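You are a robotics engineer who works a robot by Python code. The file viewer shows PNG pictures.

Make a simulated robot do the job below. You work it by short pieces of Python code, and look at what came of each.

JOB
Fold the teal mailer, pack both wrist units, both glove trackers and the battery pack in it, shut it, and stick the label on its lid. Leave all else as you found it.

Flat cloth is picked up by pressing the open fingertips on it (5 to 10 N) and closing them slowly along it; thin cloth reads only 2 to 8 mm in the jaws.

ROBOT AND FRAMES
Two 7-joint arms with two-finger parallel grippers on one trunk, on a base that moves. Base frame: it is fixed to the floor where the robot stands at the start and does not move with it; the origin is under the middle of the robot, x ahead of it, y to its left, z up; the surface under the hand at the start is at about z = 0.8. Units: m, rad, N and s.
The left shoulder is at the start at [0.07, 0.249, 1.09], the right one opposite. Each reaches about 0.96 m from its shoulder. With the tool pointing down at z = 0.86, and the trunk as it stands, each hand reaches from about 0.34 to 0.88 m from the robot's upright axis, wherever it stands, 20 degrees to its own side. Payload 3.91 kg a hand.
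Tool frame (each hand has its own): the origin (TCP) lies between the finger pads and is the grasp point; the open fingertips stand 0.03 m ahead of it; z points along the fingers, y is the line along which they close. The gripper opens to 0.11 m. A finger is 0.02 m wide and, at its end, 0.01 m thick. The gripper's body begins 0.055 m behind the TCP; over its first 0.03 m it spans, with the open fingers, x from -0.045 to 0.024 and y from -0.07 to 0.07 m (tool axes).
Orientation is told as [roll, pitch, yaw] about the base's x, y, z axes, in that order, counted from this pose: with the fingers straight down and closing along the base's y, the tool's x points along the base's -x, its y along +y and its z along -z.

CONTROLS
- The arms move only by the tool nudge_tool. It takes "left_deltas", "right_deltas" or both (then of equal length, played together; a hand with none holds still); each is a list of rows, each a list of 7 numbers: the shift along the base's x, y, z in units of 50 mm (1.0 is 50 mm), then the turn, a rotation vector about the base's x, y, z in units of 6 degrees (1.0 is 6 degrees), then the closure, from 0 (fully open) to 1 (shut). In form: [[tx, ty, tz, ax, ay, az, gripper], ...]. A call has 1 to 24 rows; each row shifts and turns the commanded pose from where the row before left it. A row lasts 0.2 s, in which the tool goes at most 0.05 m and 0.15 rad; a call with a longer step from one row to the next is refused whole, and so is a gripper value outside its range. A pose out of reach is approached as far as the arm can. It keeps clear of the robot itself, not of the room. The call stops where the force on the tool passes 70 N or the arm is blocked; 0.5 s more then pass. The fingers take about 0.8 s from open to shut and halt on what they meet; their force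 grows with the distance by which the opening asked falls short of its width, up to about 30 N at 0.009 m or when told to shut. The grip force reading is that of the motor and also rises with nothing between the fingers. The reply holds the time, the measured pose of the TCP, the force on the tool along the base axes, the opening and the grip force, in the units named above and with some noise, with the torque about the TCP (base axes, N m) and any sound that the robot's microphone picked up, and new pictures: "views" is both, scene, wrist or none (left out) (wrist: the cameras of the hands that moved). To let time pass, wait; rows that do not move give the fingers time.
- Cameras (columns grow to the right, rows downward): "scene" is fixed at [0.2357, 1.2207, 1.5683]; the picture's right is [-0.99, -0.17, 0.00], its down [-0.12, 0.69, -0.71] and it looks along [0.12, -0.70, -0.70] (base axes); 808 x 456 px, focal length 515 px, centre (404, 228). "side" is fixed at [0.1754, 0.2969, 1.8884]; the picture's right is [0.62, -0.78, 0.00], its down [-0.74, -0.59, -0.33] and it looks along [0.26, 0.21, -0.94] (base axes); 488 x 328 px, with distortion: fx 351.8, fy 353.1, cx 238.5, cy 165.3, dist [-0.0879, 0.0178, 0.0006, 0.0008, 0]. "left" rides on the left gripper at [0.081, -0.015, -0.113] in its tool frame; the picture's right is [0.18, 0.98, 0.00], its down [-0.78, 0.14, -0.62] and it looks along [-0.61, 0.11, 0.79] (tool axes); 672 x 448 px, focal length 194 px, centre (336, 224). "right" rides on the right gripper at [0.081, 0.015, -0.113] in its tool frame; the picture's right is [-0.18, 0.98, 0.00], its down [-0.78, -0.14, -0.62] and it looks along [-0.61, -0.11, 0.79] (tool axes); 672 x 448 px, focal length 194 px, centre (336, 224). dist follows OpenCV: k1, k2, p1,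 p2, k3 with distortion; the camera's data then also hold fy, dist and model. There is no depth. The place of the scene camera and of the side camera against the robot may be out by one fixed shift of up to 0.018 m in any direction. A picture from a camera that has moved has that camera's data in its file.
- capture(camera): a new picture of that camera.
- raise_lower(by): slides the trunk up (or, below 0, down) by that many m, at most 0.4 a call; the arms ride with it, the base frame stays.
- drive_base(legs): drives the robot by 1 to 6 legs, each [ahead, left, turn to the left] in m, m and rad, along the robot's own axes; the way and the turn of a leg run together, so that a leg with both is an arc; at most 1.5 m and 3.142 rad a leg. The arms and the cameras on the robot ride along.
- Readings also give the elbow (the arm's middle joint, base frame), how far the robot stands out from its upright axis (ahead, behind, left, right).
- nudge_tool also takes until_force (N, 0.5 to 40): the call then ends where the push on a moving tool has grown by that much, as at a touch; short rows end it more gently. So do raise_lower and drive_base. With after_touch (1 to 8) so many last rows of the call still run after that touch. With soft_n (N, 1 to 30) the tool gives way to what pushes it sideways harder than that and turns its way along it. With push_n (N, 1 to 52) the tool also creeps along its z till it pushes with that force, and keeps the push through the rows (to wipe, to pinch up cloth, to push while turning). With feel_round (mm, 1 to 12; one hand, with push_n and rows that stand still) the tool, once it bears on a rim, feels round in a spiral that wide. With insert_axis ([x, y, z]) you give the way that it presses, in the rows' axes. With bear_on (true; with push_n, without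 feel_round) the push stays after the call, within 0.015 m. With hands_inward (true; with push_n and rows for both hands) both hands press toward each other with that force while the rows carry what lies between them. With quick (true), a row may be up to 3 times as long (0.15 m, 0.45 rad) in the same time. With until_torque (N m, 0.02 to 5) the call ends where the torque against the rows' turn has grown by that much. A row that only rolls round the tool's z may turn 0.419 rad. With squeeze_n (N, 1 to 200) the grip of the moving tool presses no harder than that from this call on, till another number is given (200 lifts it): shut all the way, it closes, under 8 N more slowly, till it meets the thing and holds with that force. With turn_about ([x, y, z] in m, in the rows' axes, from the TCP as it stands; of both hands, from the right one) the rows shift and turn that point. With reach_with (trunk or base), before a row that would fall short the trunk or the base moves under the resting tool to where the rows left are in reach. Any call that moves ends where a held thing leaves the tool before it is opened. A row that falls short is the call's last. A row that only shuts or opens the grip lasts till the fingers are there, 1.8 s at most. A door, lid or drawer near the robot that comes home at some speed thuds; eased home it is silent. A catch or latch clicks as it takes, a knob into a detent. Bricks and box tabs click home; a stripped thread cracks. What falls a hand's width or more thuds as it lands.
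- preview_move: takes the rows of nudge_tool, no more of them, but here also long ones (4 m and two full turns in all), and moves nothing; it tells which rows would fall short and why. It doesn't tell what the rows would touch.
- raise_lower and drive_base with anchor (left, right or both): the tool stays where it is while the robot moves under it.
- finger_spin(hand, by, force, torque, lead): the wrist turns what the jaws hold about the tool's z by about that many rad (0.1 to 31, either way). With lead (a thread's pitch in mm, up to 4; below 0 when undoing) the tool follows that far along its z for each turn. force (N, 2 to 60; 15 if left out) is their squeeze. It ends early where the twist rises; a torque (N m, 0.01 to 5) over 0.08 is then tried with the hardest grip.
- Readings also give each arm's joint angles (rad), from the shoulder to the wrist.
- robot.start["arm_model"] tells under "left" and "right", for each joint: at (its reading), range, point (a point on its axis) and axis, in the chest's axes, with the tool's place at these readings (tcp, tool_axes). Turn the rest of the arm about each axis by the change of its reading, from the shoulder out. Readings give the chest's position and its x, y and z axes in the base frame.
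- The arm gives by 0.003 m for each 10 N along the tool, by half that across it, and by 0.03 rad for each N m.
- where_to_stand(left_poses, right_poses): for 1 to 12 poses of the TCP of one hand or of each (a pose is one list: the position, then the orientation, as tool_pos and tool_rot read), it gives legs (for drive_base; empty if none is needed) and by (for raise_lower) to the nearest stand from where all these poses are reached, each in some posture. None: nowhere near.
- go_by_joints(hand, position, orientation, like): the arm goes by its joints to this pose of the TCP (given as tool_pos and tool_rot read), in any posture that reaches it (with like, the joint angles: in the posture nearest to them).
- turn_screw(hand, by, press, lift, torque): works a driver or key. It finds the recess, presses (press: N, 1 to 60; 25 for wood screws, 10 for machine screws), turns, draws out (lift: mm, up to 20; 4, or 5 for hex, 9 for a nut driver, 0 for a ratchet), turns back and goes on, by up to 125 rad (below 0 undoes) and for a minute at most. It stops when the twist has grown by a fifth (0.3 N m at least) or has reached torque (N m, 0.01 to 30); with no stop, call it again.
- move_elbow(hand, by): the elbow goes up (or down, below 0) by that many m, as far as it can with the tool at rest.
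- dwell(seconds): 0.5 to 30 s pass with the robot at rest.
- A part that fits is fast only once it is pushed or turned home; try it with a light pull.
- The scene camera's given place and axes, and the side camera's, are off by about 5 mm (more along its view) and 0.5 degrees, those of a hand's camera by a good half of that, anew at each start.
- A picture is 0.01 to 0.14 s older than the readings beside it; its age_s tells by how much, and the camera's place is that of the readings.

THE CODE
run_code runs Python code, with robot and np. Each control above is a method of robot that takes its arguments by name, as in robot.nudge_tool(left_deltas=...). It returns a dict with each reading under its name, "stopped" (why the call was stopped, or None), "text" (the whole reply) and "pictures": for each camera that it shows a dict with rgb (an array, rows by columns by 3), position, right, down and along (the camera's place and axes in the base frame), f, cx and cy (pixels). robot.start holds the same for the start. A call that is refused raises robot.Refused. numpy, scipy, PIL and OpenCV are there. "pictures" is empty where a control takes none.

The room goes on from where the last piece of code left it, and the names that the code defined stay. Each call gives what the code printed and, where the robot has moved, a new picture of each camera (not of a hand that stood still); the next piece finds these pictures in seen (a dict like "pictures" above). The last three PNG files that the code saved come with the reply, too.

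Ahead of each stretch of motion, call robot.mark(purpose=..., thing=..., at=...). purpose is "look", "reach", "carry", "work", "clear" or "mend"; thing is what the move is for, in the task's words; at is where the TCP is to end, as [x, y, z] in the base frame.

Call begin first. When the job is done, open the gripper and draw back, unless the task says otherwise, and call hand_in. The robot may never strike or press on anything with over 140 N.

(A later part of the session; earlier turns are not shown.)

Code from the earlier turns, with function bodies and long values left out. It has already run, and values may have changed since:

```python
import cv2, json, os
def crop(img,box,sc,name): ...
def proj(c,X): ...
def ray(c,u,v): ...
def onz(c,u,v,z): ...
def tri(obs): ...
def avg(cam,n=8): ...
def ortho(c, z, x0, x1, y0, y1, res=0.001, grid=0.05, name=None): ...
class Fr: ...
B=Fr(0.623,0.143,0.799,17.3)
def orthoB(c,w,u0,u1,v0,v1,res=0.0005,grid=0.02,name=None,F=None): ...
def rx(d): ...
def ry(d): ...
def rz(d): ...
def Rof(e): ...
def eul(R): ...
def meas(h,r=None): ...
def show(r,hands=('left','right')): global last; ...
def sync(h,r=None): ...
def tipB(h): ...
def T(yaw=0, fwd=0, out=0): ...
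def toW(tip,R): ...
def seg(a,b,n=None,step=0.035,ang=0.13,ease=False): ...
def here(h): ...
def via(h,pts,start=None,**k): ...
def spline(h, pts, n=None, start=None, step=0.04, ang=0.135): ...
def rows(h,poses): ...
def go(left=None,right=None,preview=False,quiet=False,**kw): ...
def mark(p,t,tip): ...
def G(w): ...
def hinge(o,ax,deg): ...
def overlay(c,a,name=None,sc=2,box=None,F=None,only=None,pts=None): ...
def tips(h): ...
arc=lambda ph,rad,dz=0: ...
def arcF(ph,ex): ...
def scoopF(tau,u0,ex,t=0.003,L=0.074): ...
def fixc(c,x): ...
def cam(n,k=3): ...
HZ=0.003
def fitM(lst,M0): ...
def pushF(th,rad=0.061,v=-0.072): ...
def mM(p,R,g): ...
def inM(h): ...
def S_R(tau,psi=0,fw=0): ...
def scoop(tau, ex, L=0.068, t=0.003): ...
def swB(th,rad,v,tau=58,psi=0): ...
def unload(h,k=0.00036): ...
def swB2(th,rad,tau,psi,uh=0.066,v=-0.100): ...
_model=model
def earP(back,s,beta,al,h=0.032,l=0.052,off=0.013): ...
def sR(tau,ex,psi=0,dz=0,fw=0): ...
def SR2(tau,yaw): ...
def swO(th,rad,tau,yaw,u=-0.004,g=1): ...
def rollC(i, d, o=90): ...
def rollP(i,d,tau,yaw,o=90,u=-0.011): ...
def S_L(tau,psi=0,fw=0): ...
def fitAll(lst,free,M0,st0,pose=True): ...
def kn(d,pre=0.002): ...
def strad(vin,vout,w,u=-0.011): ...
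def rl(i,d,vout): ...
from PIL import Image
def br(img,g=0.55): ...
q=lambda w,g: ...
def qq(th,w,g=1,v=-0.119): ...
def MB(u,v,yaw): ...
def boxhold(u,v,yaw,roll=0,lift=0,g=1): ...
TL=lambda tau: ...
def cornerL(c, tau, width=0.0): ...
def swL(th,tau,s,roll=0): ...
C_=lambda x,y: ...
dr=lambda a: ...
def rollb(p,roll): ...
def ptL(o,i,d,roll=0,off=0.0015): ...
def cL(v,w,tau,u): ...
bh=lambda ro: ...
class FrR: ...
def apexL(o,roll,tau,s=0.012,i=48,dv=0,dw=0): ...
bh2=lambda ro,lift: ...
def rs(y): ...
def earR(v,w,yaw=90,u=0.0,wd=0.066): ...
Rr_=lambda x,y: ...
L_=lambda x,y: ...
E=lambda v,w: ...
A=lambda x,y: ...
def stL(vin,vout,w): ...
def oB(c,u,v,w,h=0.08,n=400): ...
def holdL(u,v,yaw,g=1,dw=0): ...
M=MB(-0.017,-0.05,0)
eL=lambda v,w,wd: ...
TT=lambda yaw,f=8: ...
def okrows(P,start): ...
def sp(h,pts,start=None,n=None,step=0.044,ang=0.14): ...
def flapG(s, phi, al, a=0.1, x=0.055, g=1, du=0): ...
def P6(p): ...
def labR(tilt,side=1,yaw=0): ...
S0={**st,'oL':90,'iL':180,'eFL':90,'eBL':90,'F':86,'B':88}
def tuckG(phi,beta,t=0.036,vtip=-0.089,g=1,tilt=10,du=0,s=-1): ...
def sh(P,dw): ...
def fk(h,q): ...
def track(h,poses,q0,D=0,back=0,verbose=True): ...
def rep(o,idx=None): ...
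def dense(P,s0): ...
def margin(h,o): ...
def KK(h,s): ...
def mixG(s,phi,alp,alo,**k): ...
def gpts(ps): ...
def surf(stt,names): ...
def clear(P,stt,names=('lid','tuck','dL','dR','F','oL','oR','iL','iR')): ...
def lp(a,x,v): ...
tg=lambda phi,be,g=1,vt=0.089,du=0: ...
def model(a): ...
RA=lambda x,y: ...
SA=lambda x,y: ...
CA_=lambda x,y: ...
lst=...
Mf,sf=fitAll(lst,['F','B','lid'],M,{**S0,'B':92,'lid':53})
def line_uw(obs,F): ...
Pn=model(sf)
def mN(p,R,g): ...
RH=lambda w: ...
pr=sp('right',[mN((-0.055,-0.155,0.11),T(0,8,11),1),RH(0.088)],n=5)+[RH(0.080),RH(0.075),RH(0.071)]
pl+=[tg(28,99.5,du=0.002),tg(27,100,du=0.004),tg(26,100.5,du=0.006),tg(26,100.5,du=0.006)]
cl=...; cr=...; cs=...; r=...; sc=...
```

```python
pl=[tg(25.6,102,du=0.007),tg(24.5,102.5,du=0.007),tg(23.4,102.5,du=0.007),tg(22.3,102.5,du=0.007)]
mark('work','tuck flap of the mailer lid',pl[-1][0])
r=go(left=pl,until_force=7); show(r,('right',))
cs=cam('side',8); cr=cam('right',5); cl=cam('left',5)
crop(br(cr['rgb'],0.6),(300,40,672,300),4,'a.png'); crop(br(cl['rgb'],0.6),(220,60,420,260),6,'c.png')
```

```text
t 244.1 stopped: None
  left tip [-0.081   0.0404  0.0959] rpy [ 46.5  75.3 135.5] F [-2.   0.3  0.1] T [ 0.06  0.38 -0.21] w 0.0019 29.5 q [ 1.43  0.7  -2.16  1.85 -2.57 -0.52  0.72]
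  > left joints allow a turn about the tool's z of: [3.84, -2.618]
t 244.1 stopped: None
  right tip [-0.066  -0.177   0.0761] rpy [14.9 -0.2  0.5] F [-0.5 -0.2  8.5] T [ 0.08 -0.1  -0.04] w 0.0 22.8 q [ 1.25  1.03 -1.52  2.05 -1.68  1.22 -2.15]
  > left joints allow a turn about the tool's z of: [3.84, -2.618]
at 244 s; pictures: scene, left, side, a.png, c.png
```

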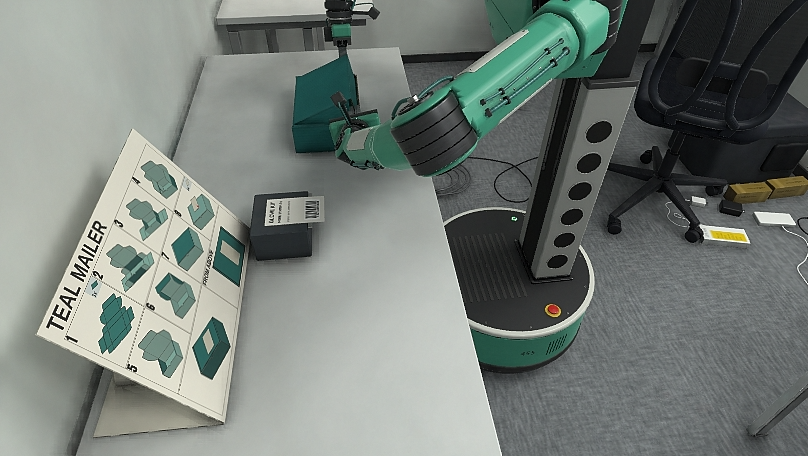

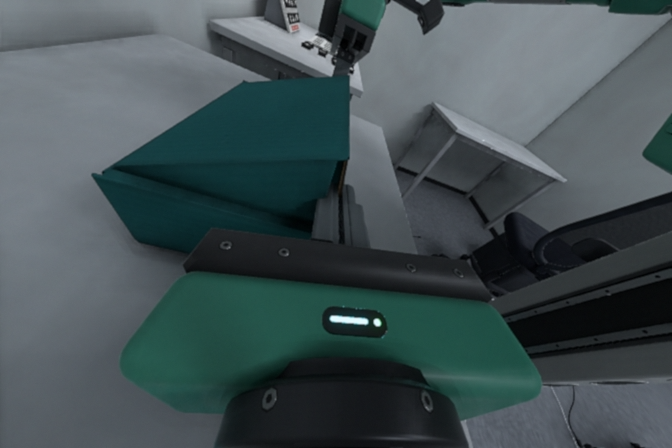

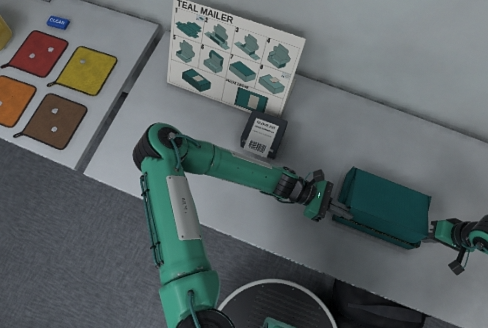

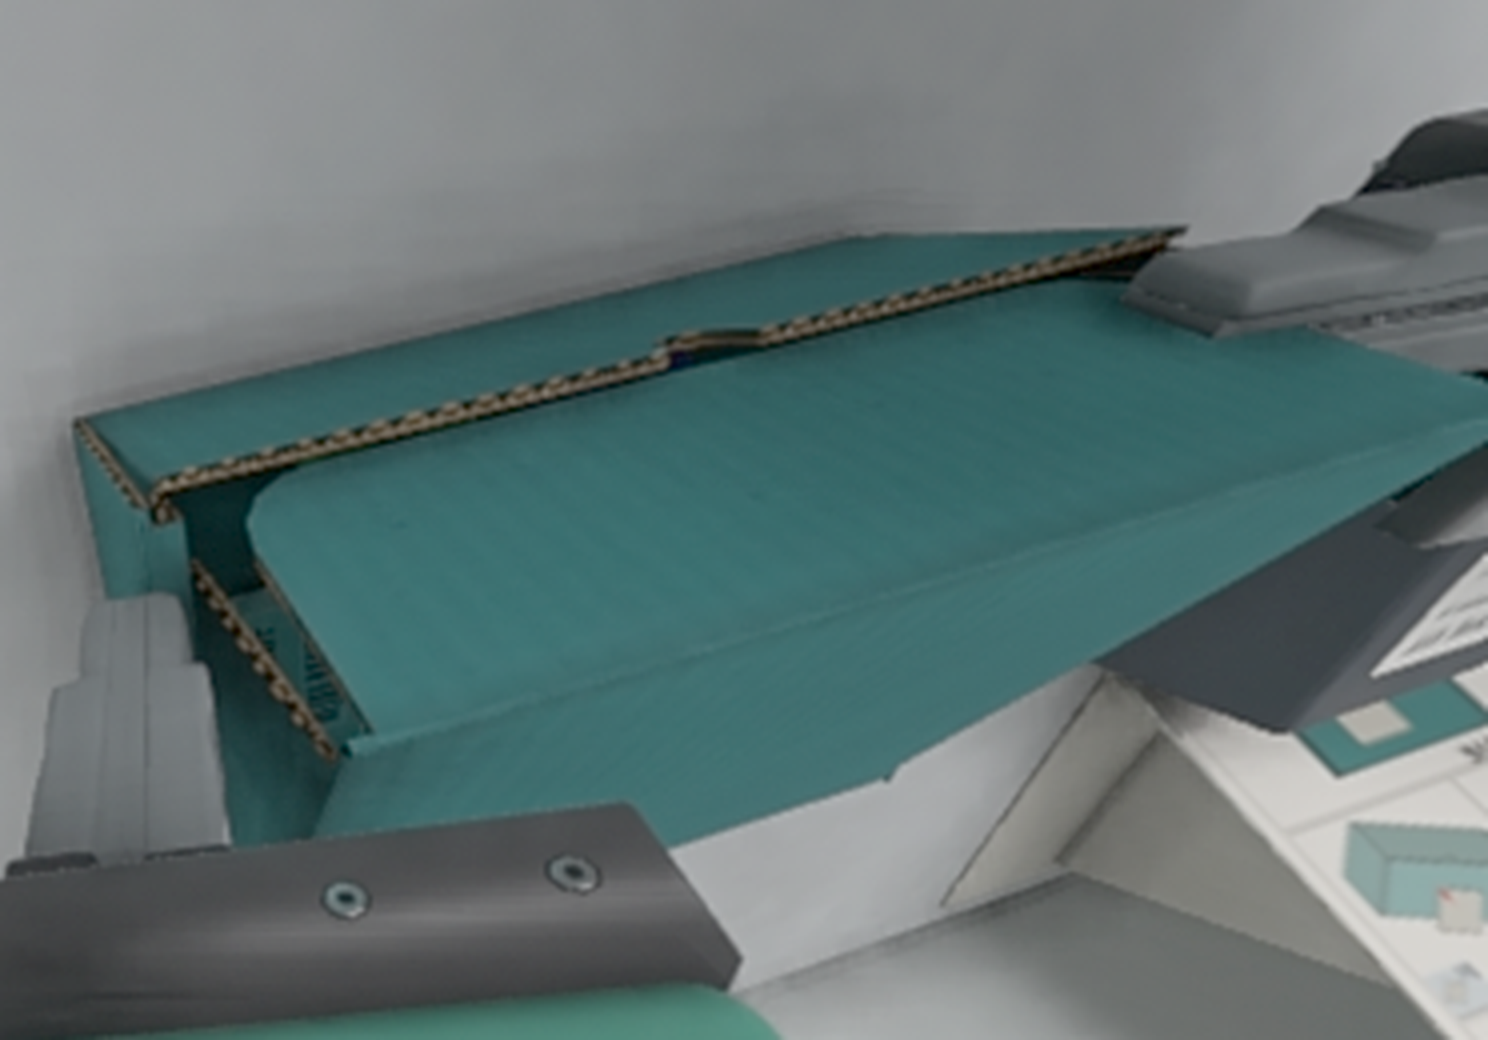

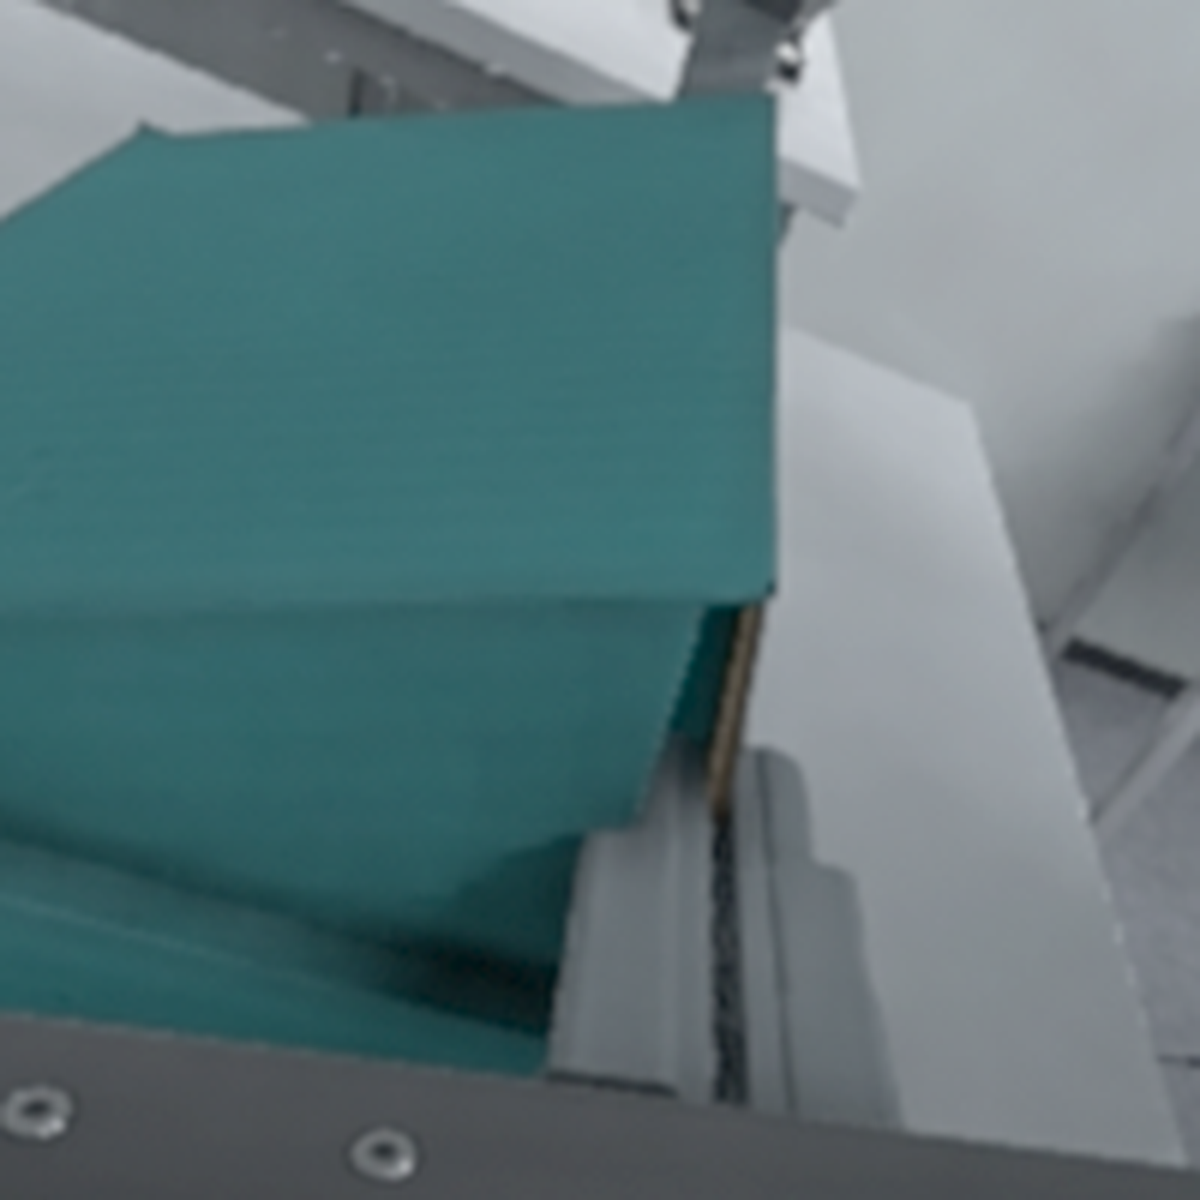

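```python
pl=[tg(21.3,102.5,du=0.007),tg(20.4,102,du=0.0065)]
pr=[RH(0.071),RH(0.076)]+sp('right',[mN((-0.054,-0.135,0.105),T(0,0,14),1),mN((-0.052,-0.122,0.145),T(0,0,10),1),((-0.058,-0.10,0.150),T(0,0,4),1),((-0.058,-0.06,0.136),T(),1),((-0.058,-0.055,0.131),T(),1)],start=RH(0.076))
print(clear(pr,{**sf,'lid':69.6,'tuck':100},('lid','tuck','dR')))
mark('reach','lid of the mailer',pr[-1][0])
r=go(left=pl,right=pr)
q0=tg(20.4,100,du=0.0045); ax=q0[1][:,2]
pl=[(q0[0]+[-0.002,0,0],q0[1],G(0.010))]*2+[(q0[0]+[-0.002,0,0]-d_*ax,q0[1],G(0.010)) for d_ in (0.012,0.03,0.05)]
mark('clear','tuck flap of the mailer lid',pl[-1][0])
if not r['stopped']: r=go(left=pl); show(r,('right',))
cs=cam('side',8); cr=cam('right',5); cl=cam('left',5)
crop(br(cr['rgb'],0.6),(100,20,600,280),3,'a.png'); crop(br(cl['rgb'],0.6),(120,40,420,260),4,'c.png')
```

```text
(array([0.009, 0.009, 0.015, 0.02 , 0.023, 0.023, 0.006]), np.float64(0.069))
t 245.9 stopped: None
  left tip [-0.0839  0.043   0.0911] rpy [ 43.1  76.3 132.5] F [-0.9  1.3  0.1] T [0.06 0.24 0.  ] w 0.0019 30.5 q [ 1.4   0.7  -2.15  1.84 -2.57 -0.51  0.67]
  right tip [-0.0585 -0.0522  0.1314] rpy [-0.7  0.3 -0.2] F [ 2.8 -1.9  2.8] T [-0.08 -0.04 -0.01] w 0.0 23.2 q [ 1.43  0.59 -1.57  1.98 -1.71  1.56 -1.74]
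  > left joints allow a turn about the tool's z of: [3.84, -2.618]
  > right joints allow a turn about the tool's z of: [4.887, -1.222]
t 247.7 stopped: None
  left tip [-0.0877  0.0899  0.0992] rpy [ 46.5  75.3 135.9] F [-0.1  0.1  0.9] T [ 0.01 -0.03 -0.02] w 0.0101 0.0 q [ 1.48  0.8  -2.23  1.88 -2.63 -0.59  0.74]
  > left joints allow a turn about the tool's z of: [3.84, -2.443]
t 247.7 stopped: None
  right tip [-0.0592 -0.052   0.1309] rpy [-0.3  0.2 -0.1] F [-0.1 -0.4 -0.4] T [ 0.04 -0.01  0.02] w 0.0 23.2 q [ 1.43  0.59 -1.57  1.98 -1.71  1.55 -1.75]
  > left joints allow a turn about the tool's z of: [3.84, -2.443]
at 248 s; pictures: scene, right, left, side, a.png, c.png
```

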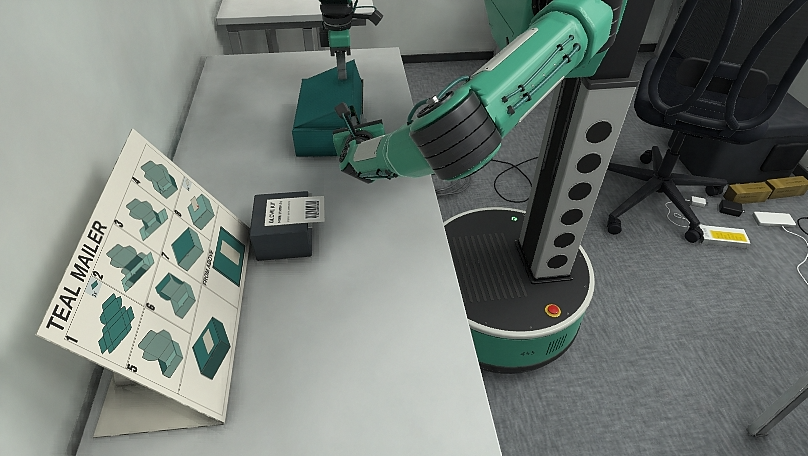

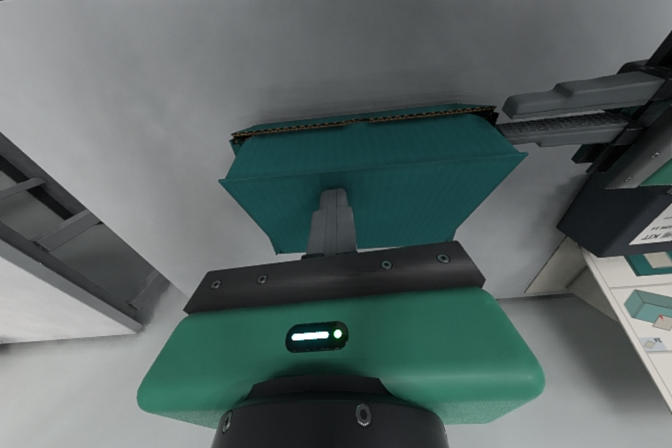

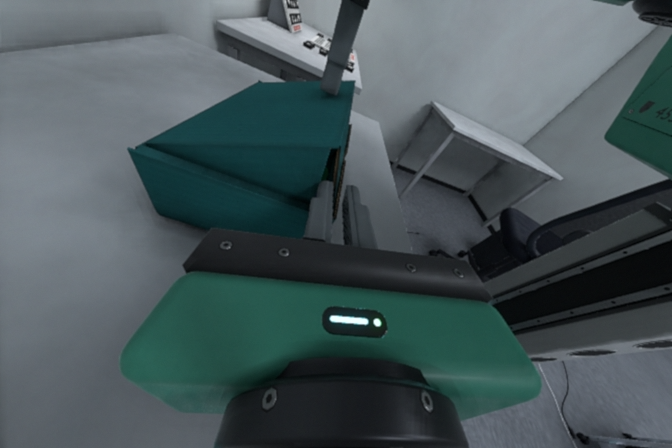

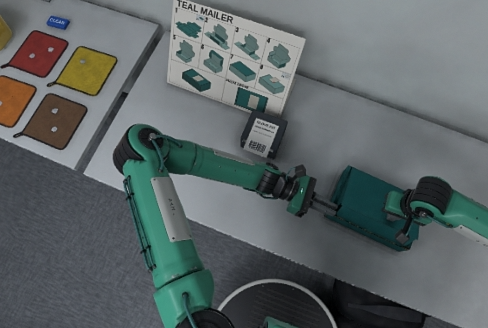

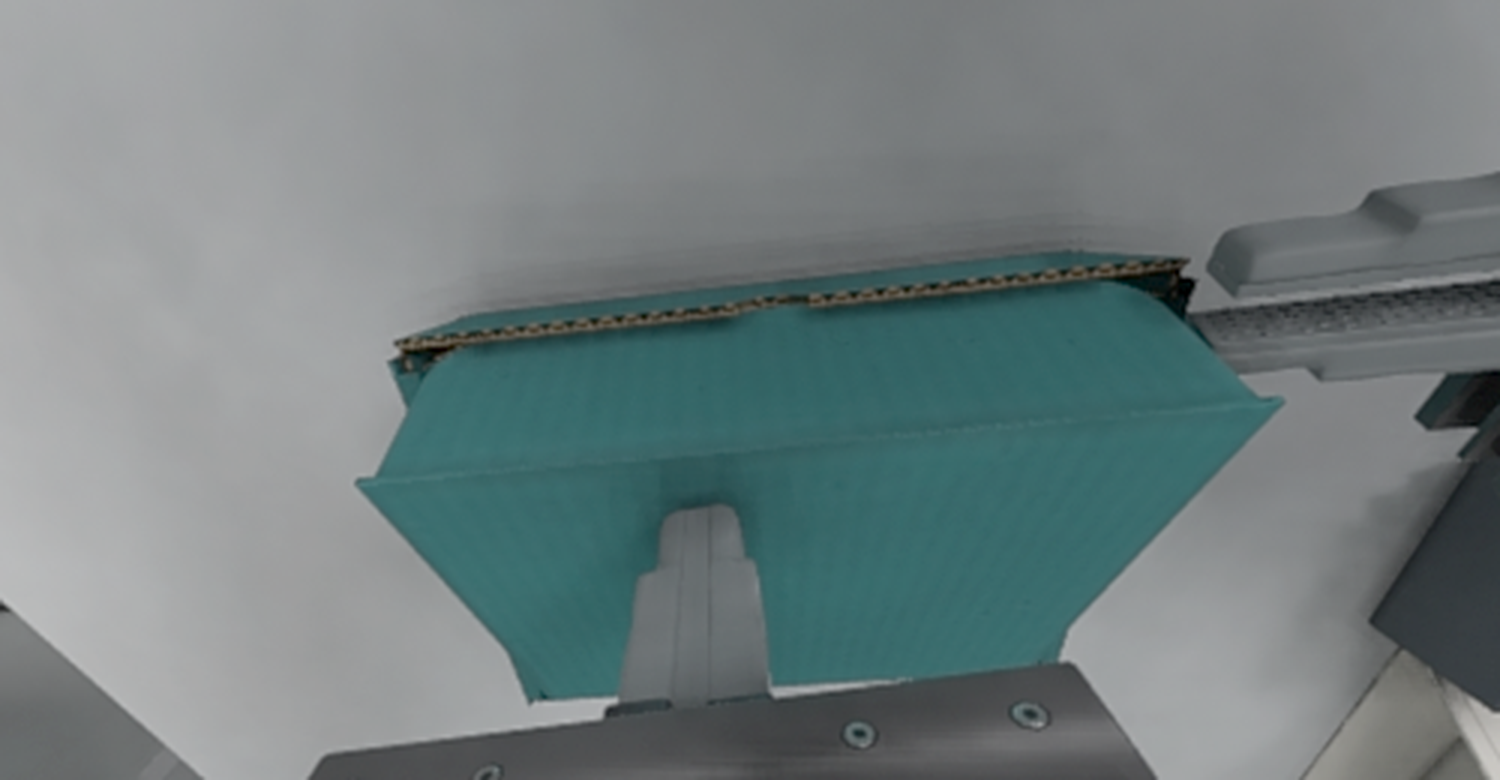

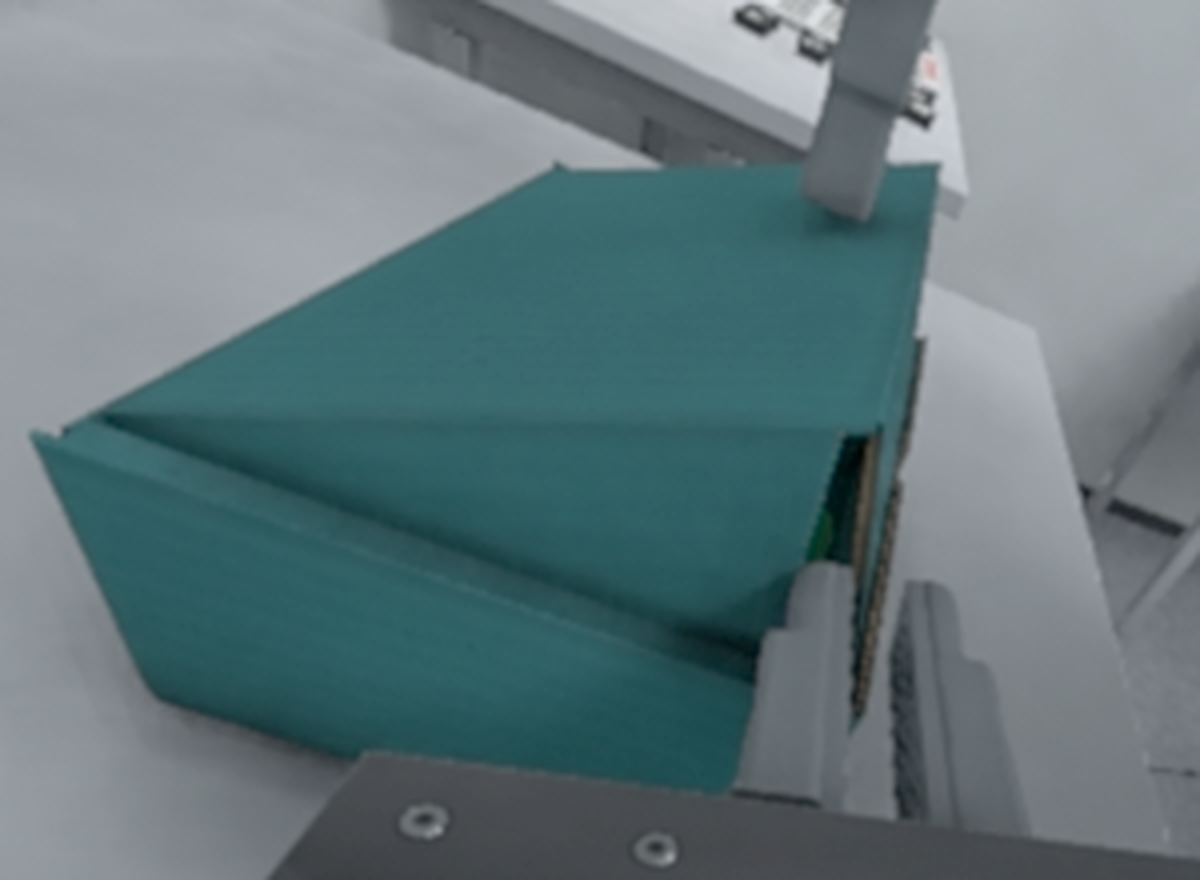

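```python
print(sf)
print(here('left'),here('right'))
```

```text
{'F': np.float64(87.40643166176508), 'B': np.float64(90.98712792572452), 'lid': np.float64(53.90851046325878), 'dR': 90, 'eBR': 90, 'eFR': 90, 'oR': 90, 'iR': 180, 'eBL': 90, 'eFL': 90, 'oL': 90, 'iL': 180, 'dL': 90, 'tuck': 97}
(array([-0.0859,  0.0882,  0.0987]), array([[ 0.1778, -0.9836, -0.0313],
       [-0.1736, -0.    , -0.9848],
       [ 0.9686,  0.1805, -0.1708]]), 0.9090909090909091) (array([-0.058, -0.055,  0.131]), array([[-1., -0.,  0.],
       [ 0.,  1.,  0.],
       [ 0.,  0., -1.]]), 1.0)
at 248 s; pictures: none, as the robot has not moved
```

```python
cs=cam('side',5); cc=cam('scene',5); cl=cam('left',3); cr=cam('right',3)
st={**sf,'lid':70,'tuck':90}
a=overlay(cs,st,None,5,(200,60,470,290),F=Mf,only=('lid','tuck','F','oL','oR'))
Image.fromarray(a).save('a.png')
Image.fromarray(br(cv2.resize(cc['rgb'][0:260,180:520],None,fx=4,fy=4,interpolation=cv2.INTER_CUBIC),0.8)).save('b.png')
Image.fromarray(np.vstack([br(cv2.resize(x['rgb'],None,fx=1.7,fy=1.7,interpolation=cv2.INTER_CUBIC),0.75) for x in (cl,cr)])).save('c.png')
```

```text
at 248 s; pictures: a.png, b.png, c.png
```

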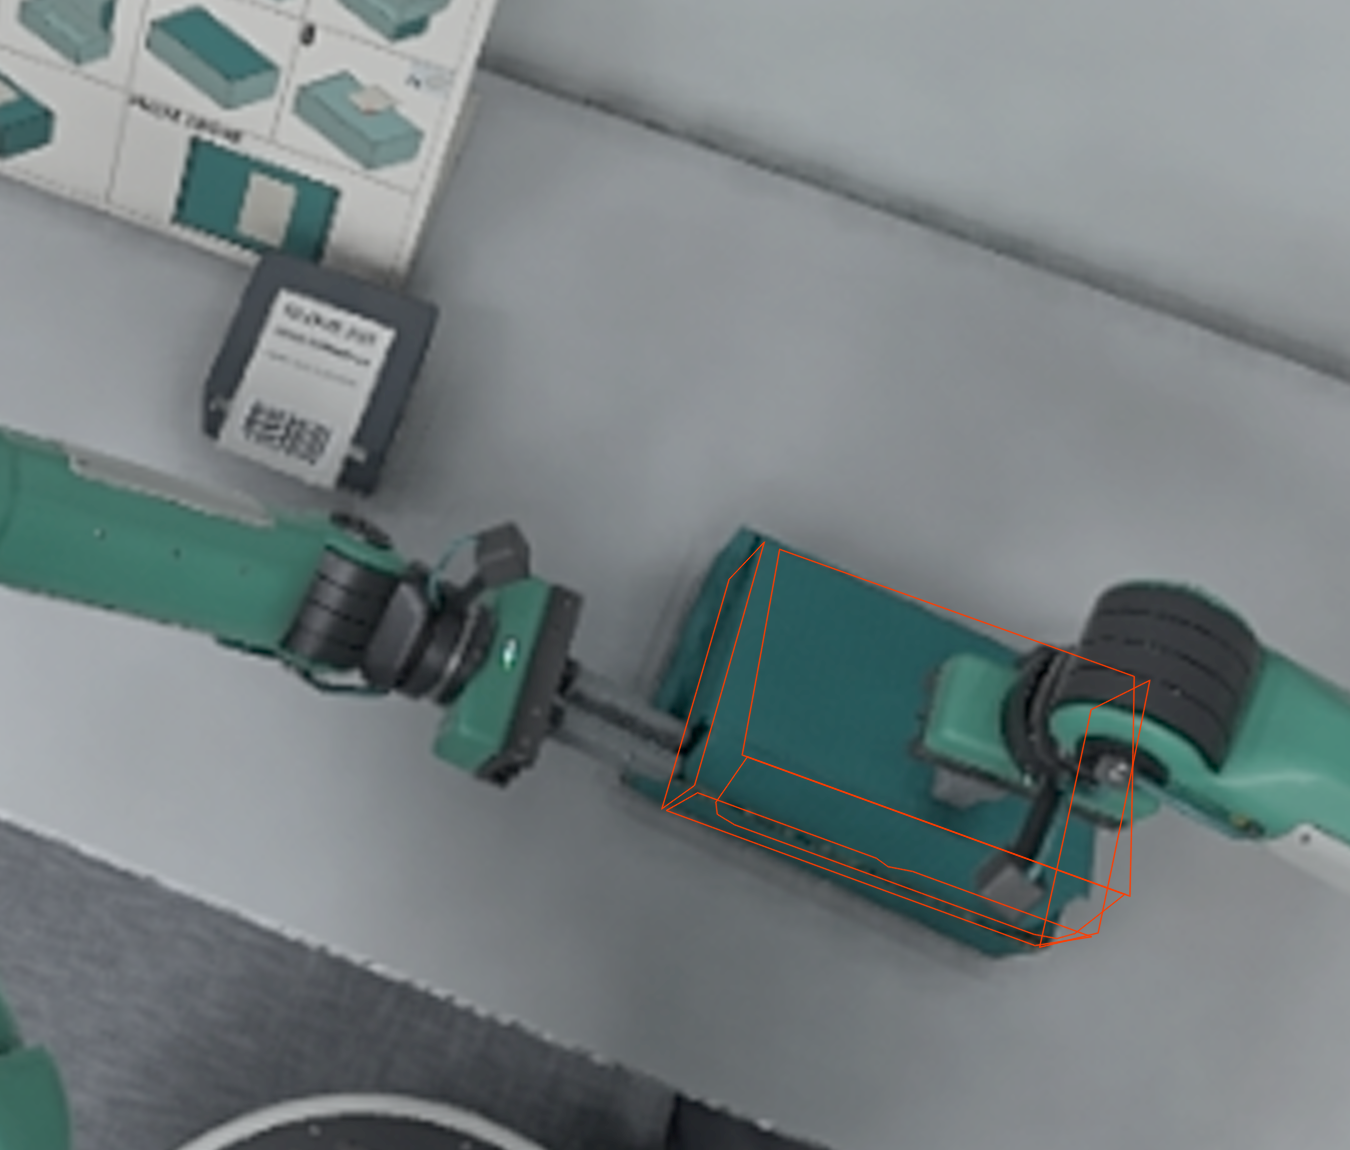

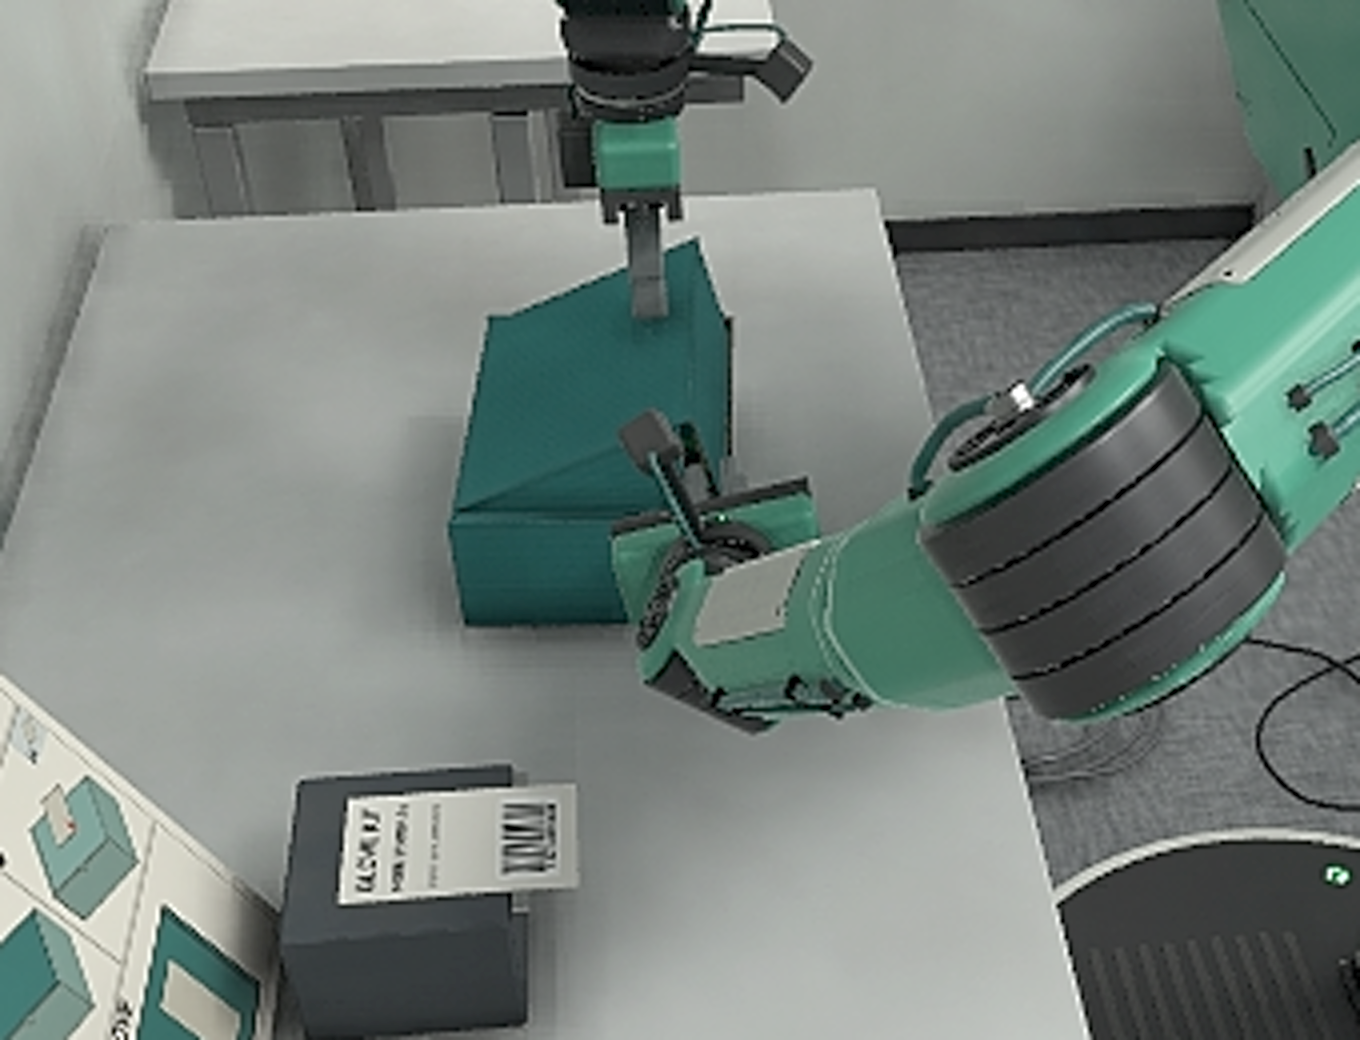

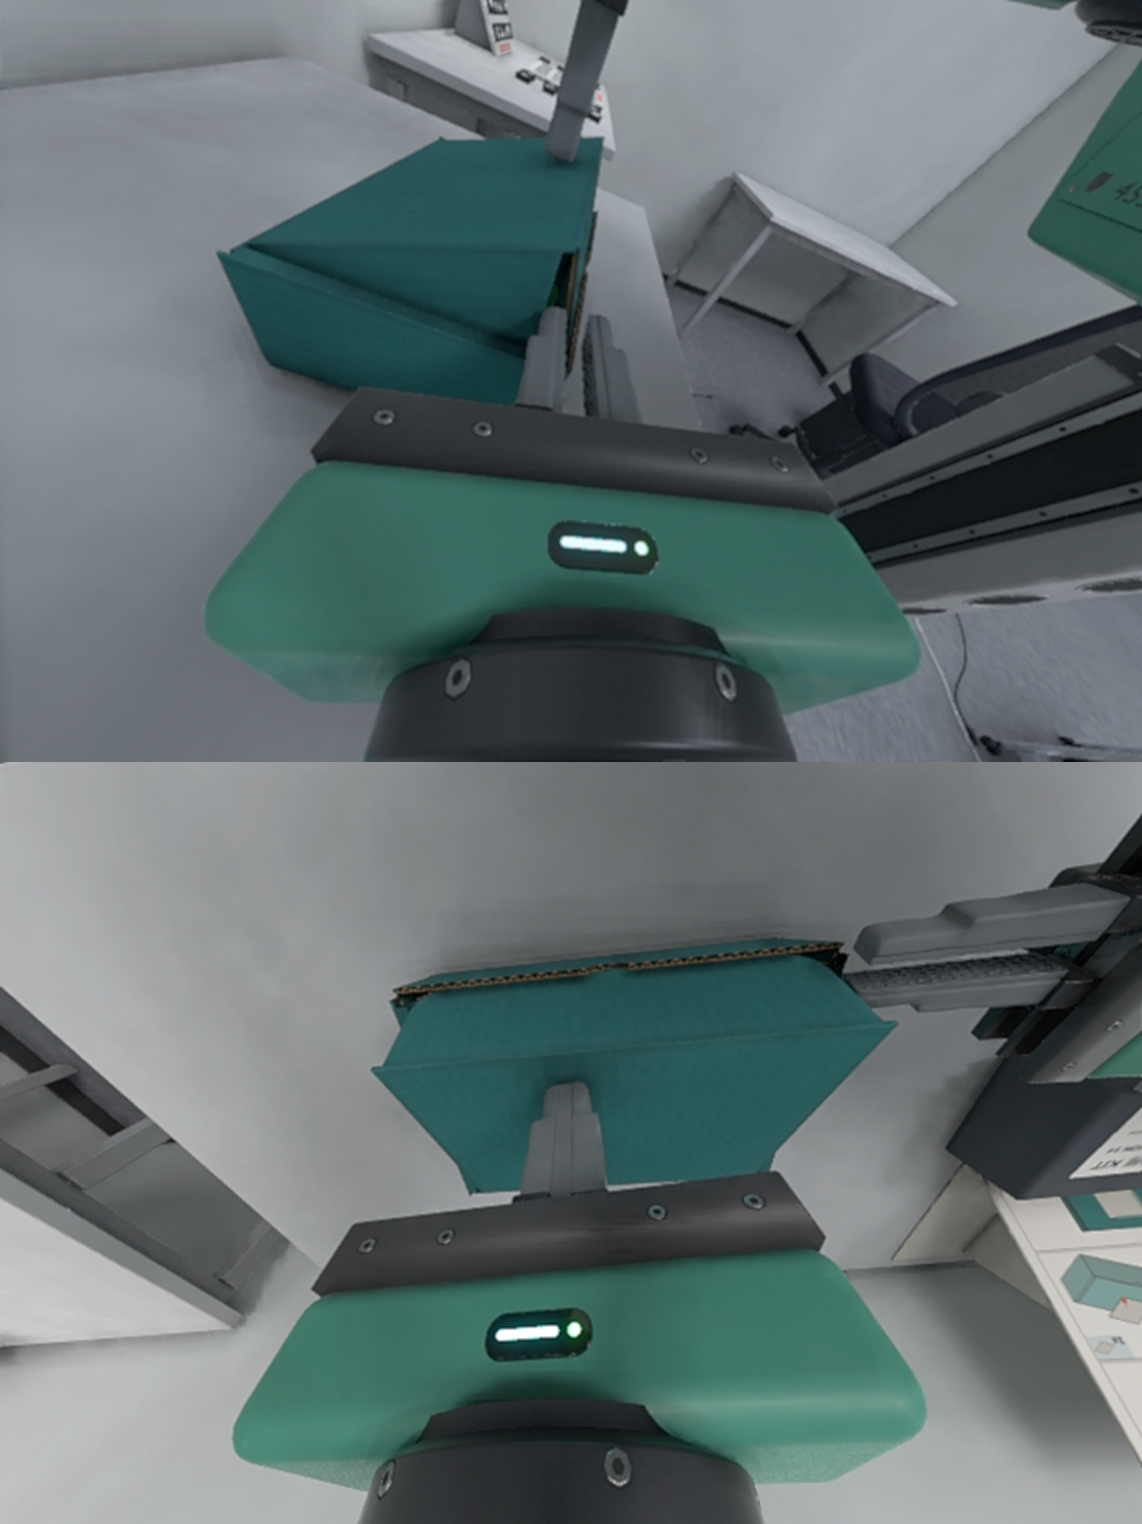

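```python
print({k:np.round(v,3).tolist() for k,v in model(st).items() if k in('lid','F','oL','oR')})
R_=lambda x,y:(x/1.7,(y-762)/1.7); L_=lambda x,y:(x/1.7,y/1.7); C_=lambda x,y:(180+x/4,y/4)
Pn=model(st)
lst=[(cr,('lid',1),*R_(374,1069)),(cr,('lid',2),*R_(896,1023)),(cl,('lid',2),*L_(580,251)),(cl,('lid',1),*L_(603,139)),(cl,('lid',3),*L_(243,245)),(cl,('lid',0),*L_(440,141)),(cc,('lid',1),*C_(697,239)),(cc,('lid',0),*C_(507,318))]
Mg,sg=fitAll(lst,['lid'],Mf,st)
print('tip L in M',Mg.b(B.w(here('left')[0])),'R',Mg.b(B.w(here('right')[0])))
ims=[overlay(cr,sg,None,3,(200,80,600,280),F=Mg,only=('lid','tuck','F')),overlay(cl,sg,None,3,(100,60,500,260),F=Mg,only=('lid','tuck','F','oL'))]
Image.fromarray(np.vstack(ims)).save('a.png')
overlay(cs,sg,'b.png',7,(310,150,450,265),F=Mg,only=('lid','tuck','F','oL'));
```

```text
{'F': [[-0.08, -0.12, 0.003], [-0.083, -0.12, 0.077], [-0.083, -0.011, 0.077], [-0.083, 0.0, 0.067], [-0.083, 0.011, 0.077], [-0.083, 0.12, 0.077], [-0.08, 0.12, 0.003]], 'lid': [[0.079, -0.113, 0.078], [-0.069, -0.113, 0.129], [-0.069, 0.113, 0.129], [0.079, 0.113, 0.078]], 'oL': [[-0.08, 0.123, 0.003], [-0.08, 0.123, 0.078], [0.08, 0.123, 0.078], [0.08, 0.123, 0.003]], 'oR': [[-0.08, -0.123, 0.003], [-0.08, -0.123, 0.078], [0.08, -0.123, 0.078], [0.08, -0.123, 0.003]]}
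M [-0.0181 -0.031 ] -4.86 {'lid': 68} [-0.8 -1.5  0.2 -1.4  0.3 -0.8  1.2 -0.8 -2.  -5.2 -2.  -2.9  0.1  0.6 -4.9  1.6]
tip L in M [-0.0777  0.113   0.0982] R [-0.0377 -0.0273  0.1305]
at 248 s; pictures: a.png, b.png
```

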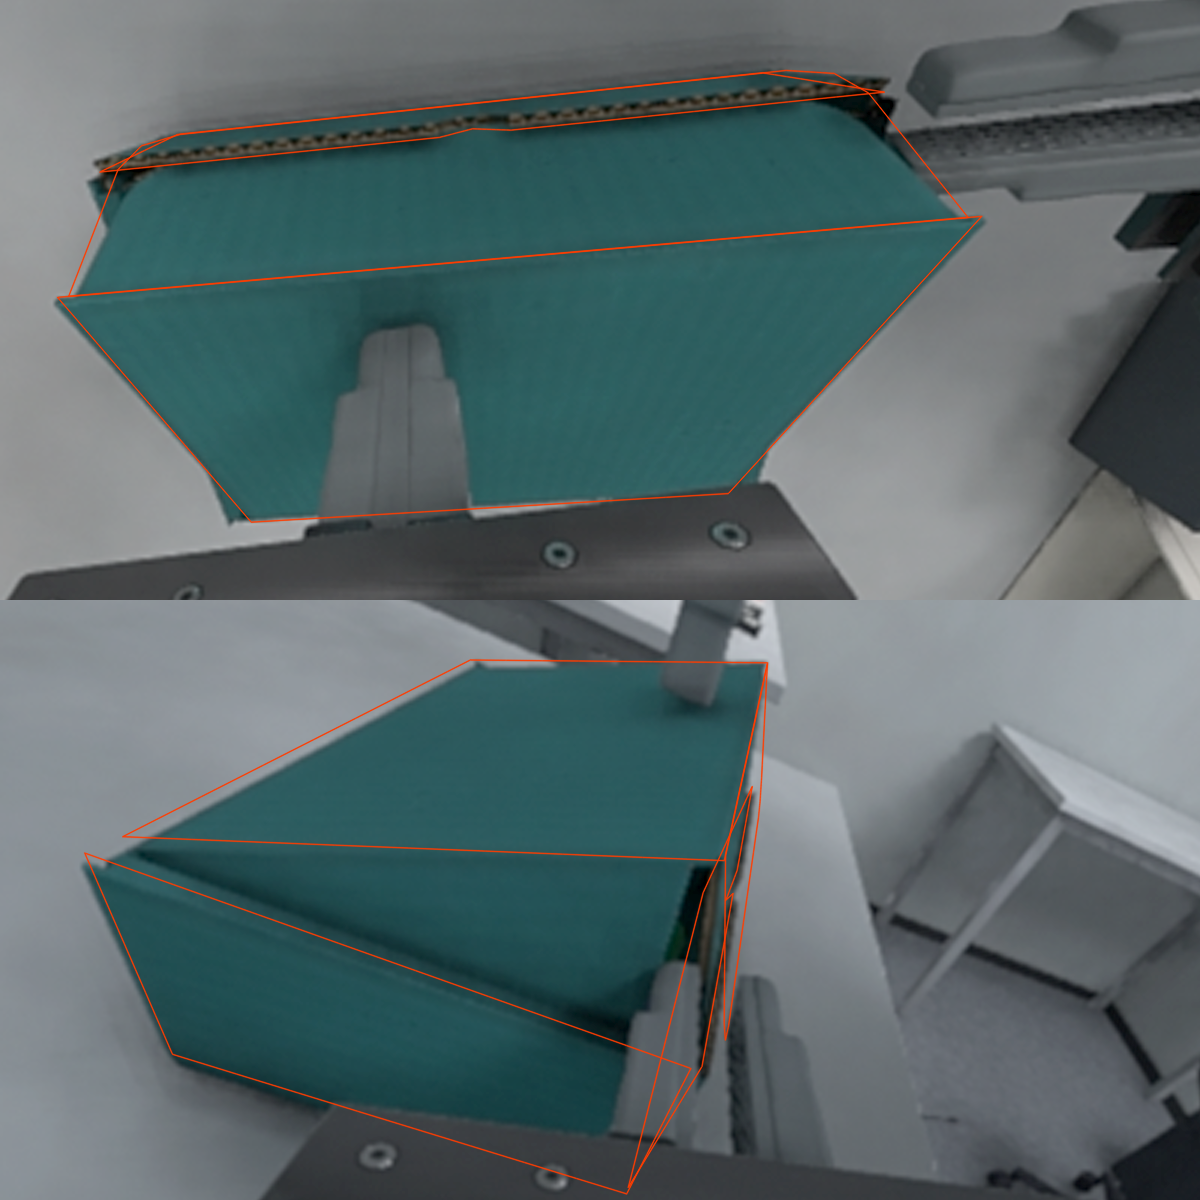

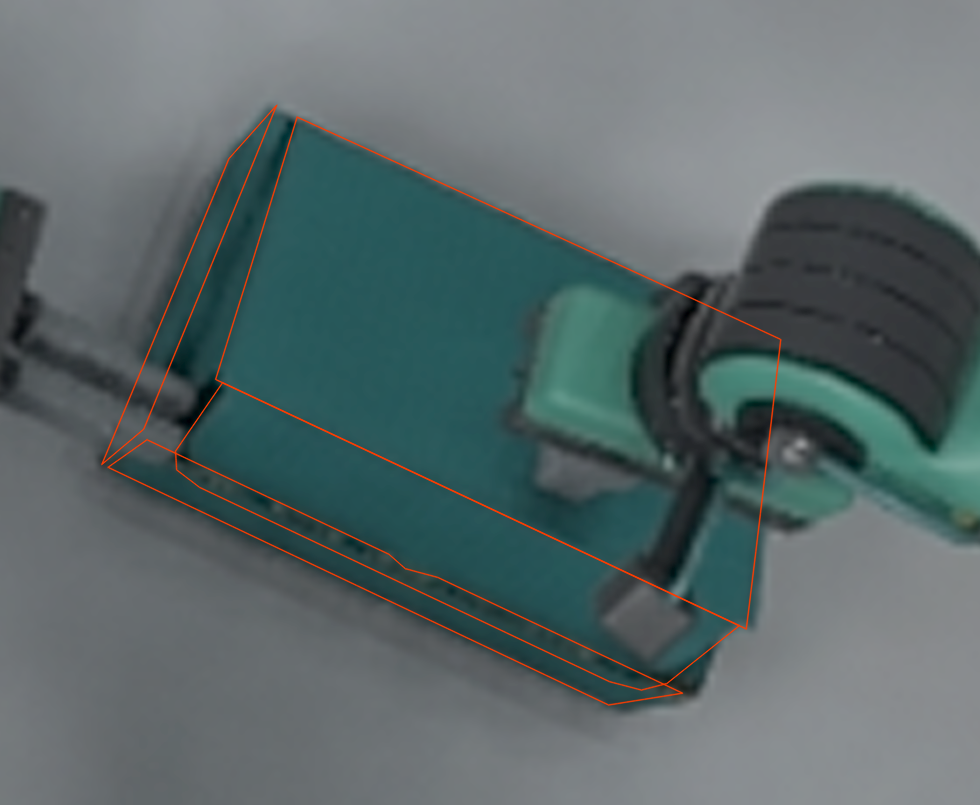

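```python
cs=cam('side',8); cc=cam('scene',8)
crop(br(cs['rgb'],0.9),(230,100,300,170),14,'a.png')
crop(br(cc['rgb'],0.9),(240,180,340,270),11,'b.png')
crop(br(cs['rgb'],1.1),(150,20,310,130),8,'c.png')
```

```text
at 248 s; pictures: a.png, b.png, c.png
```

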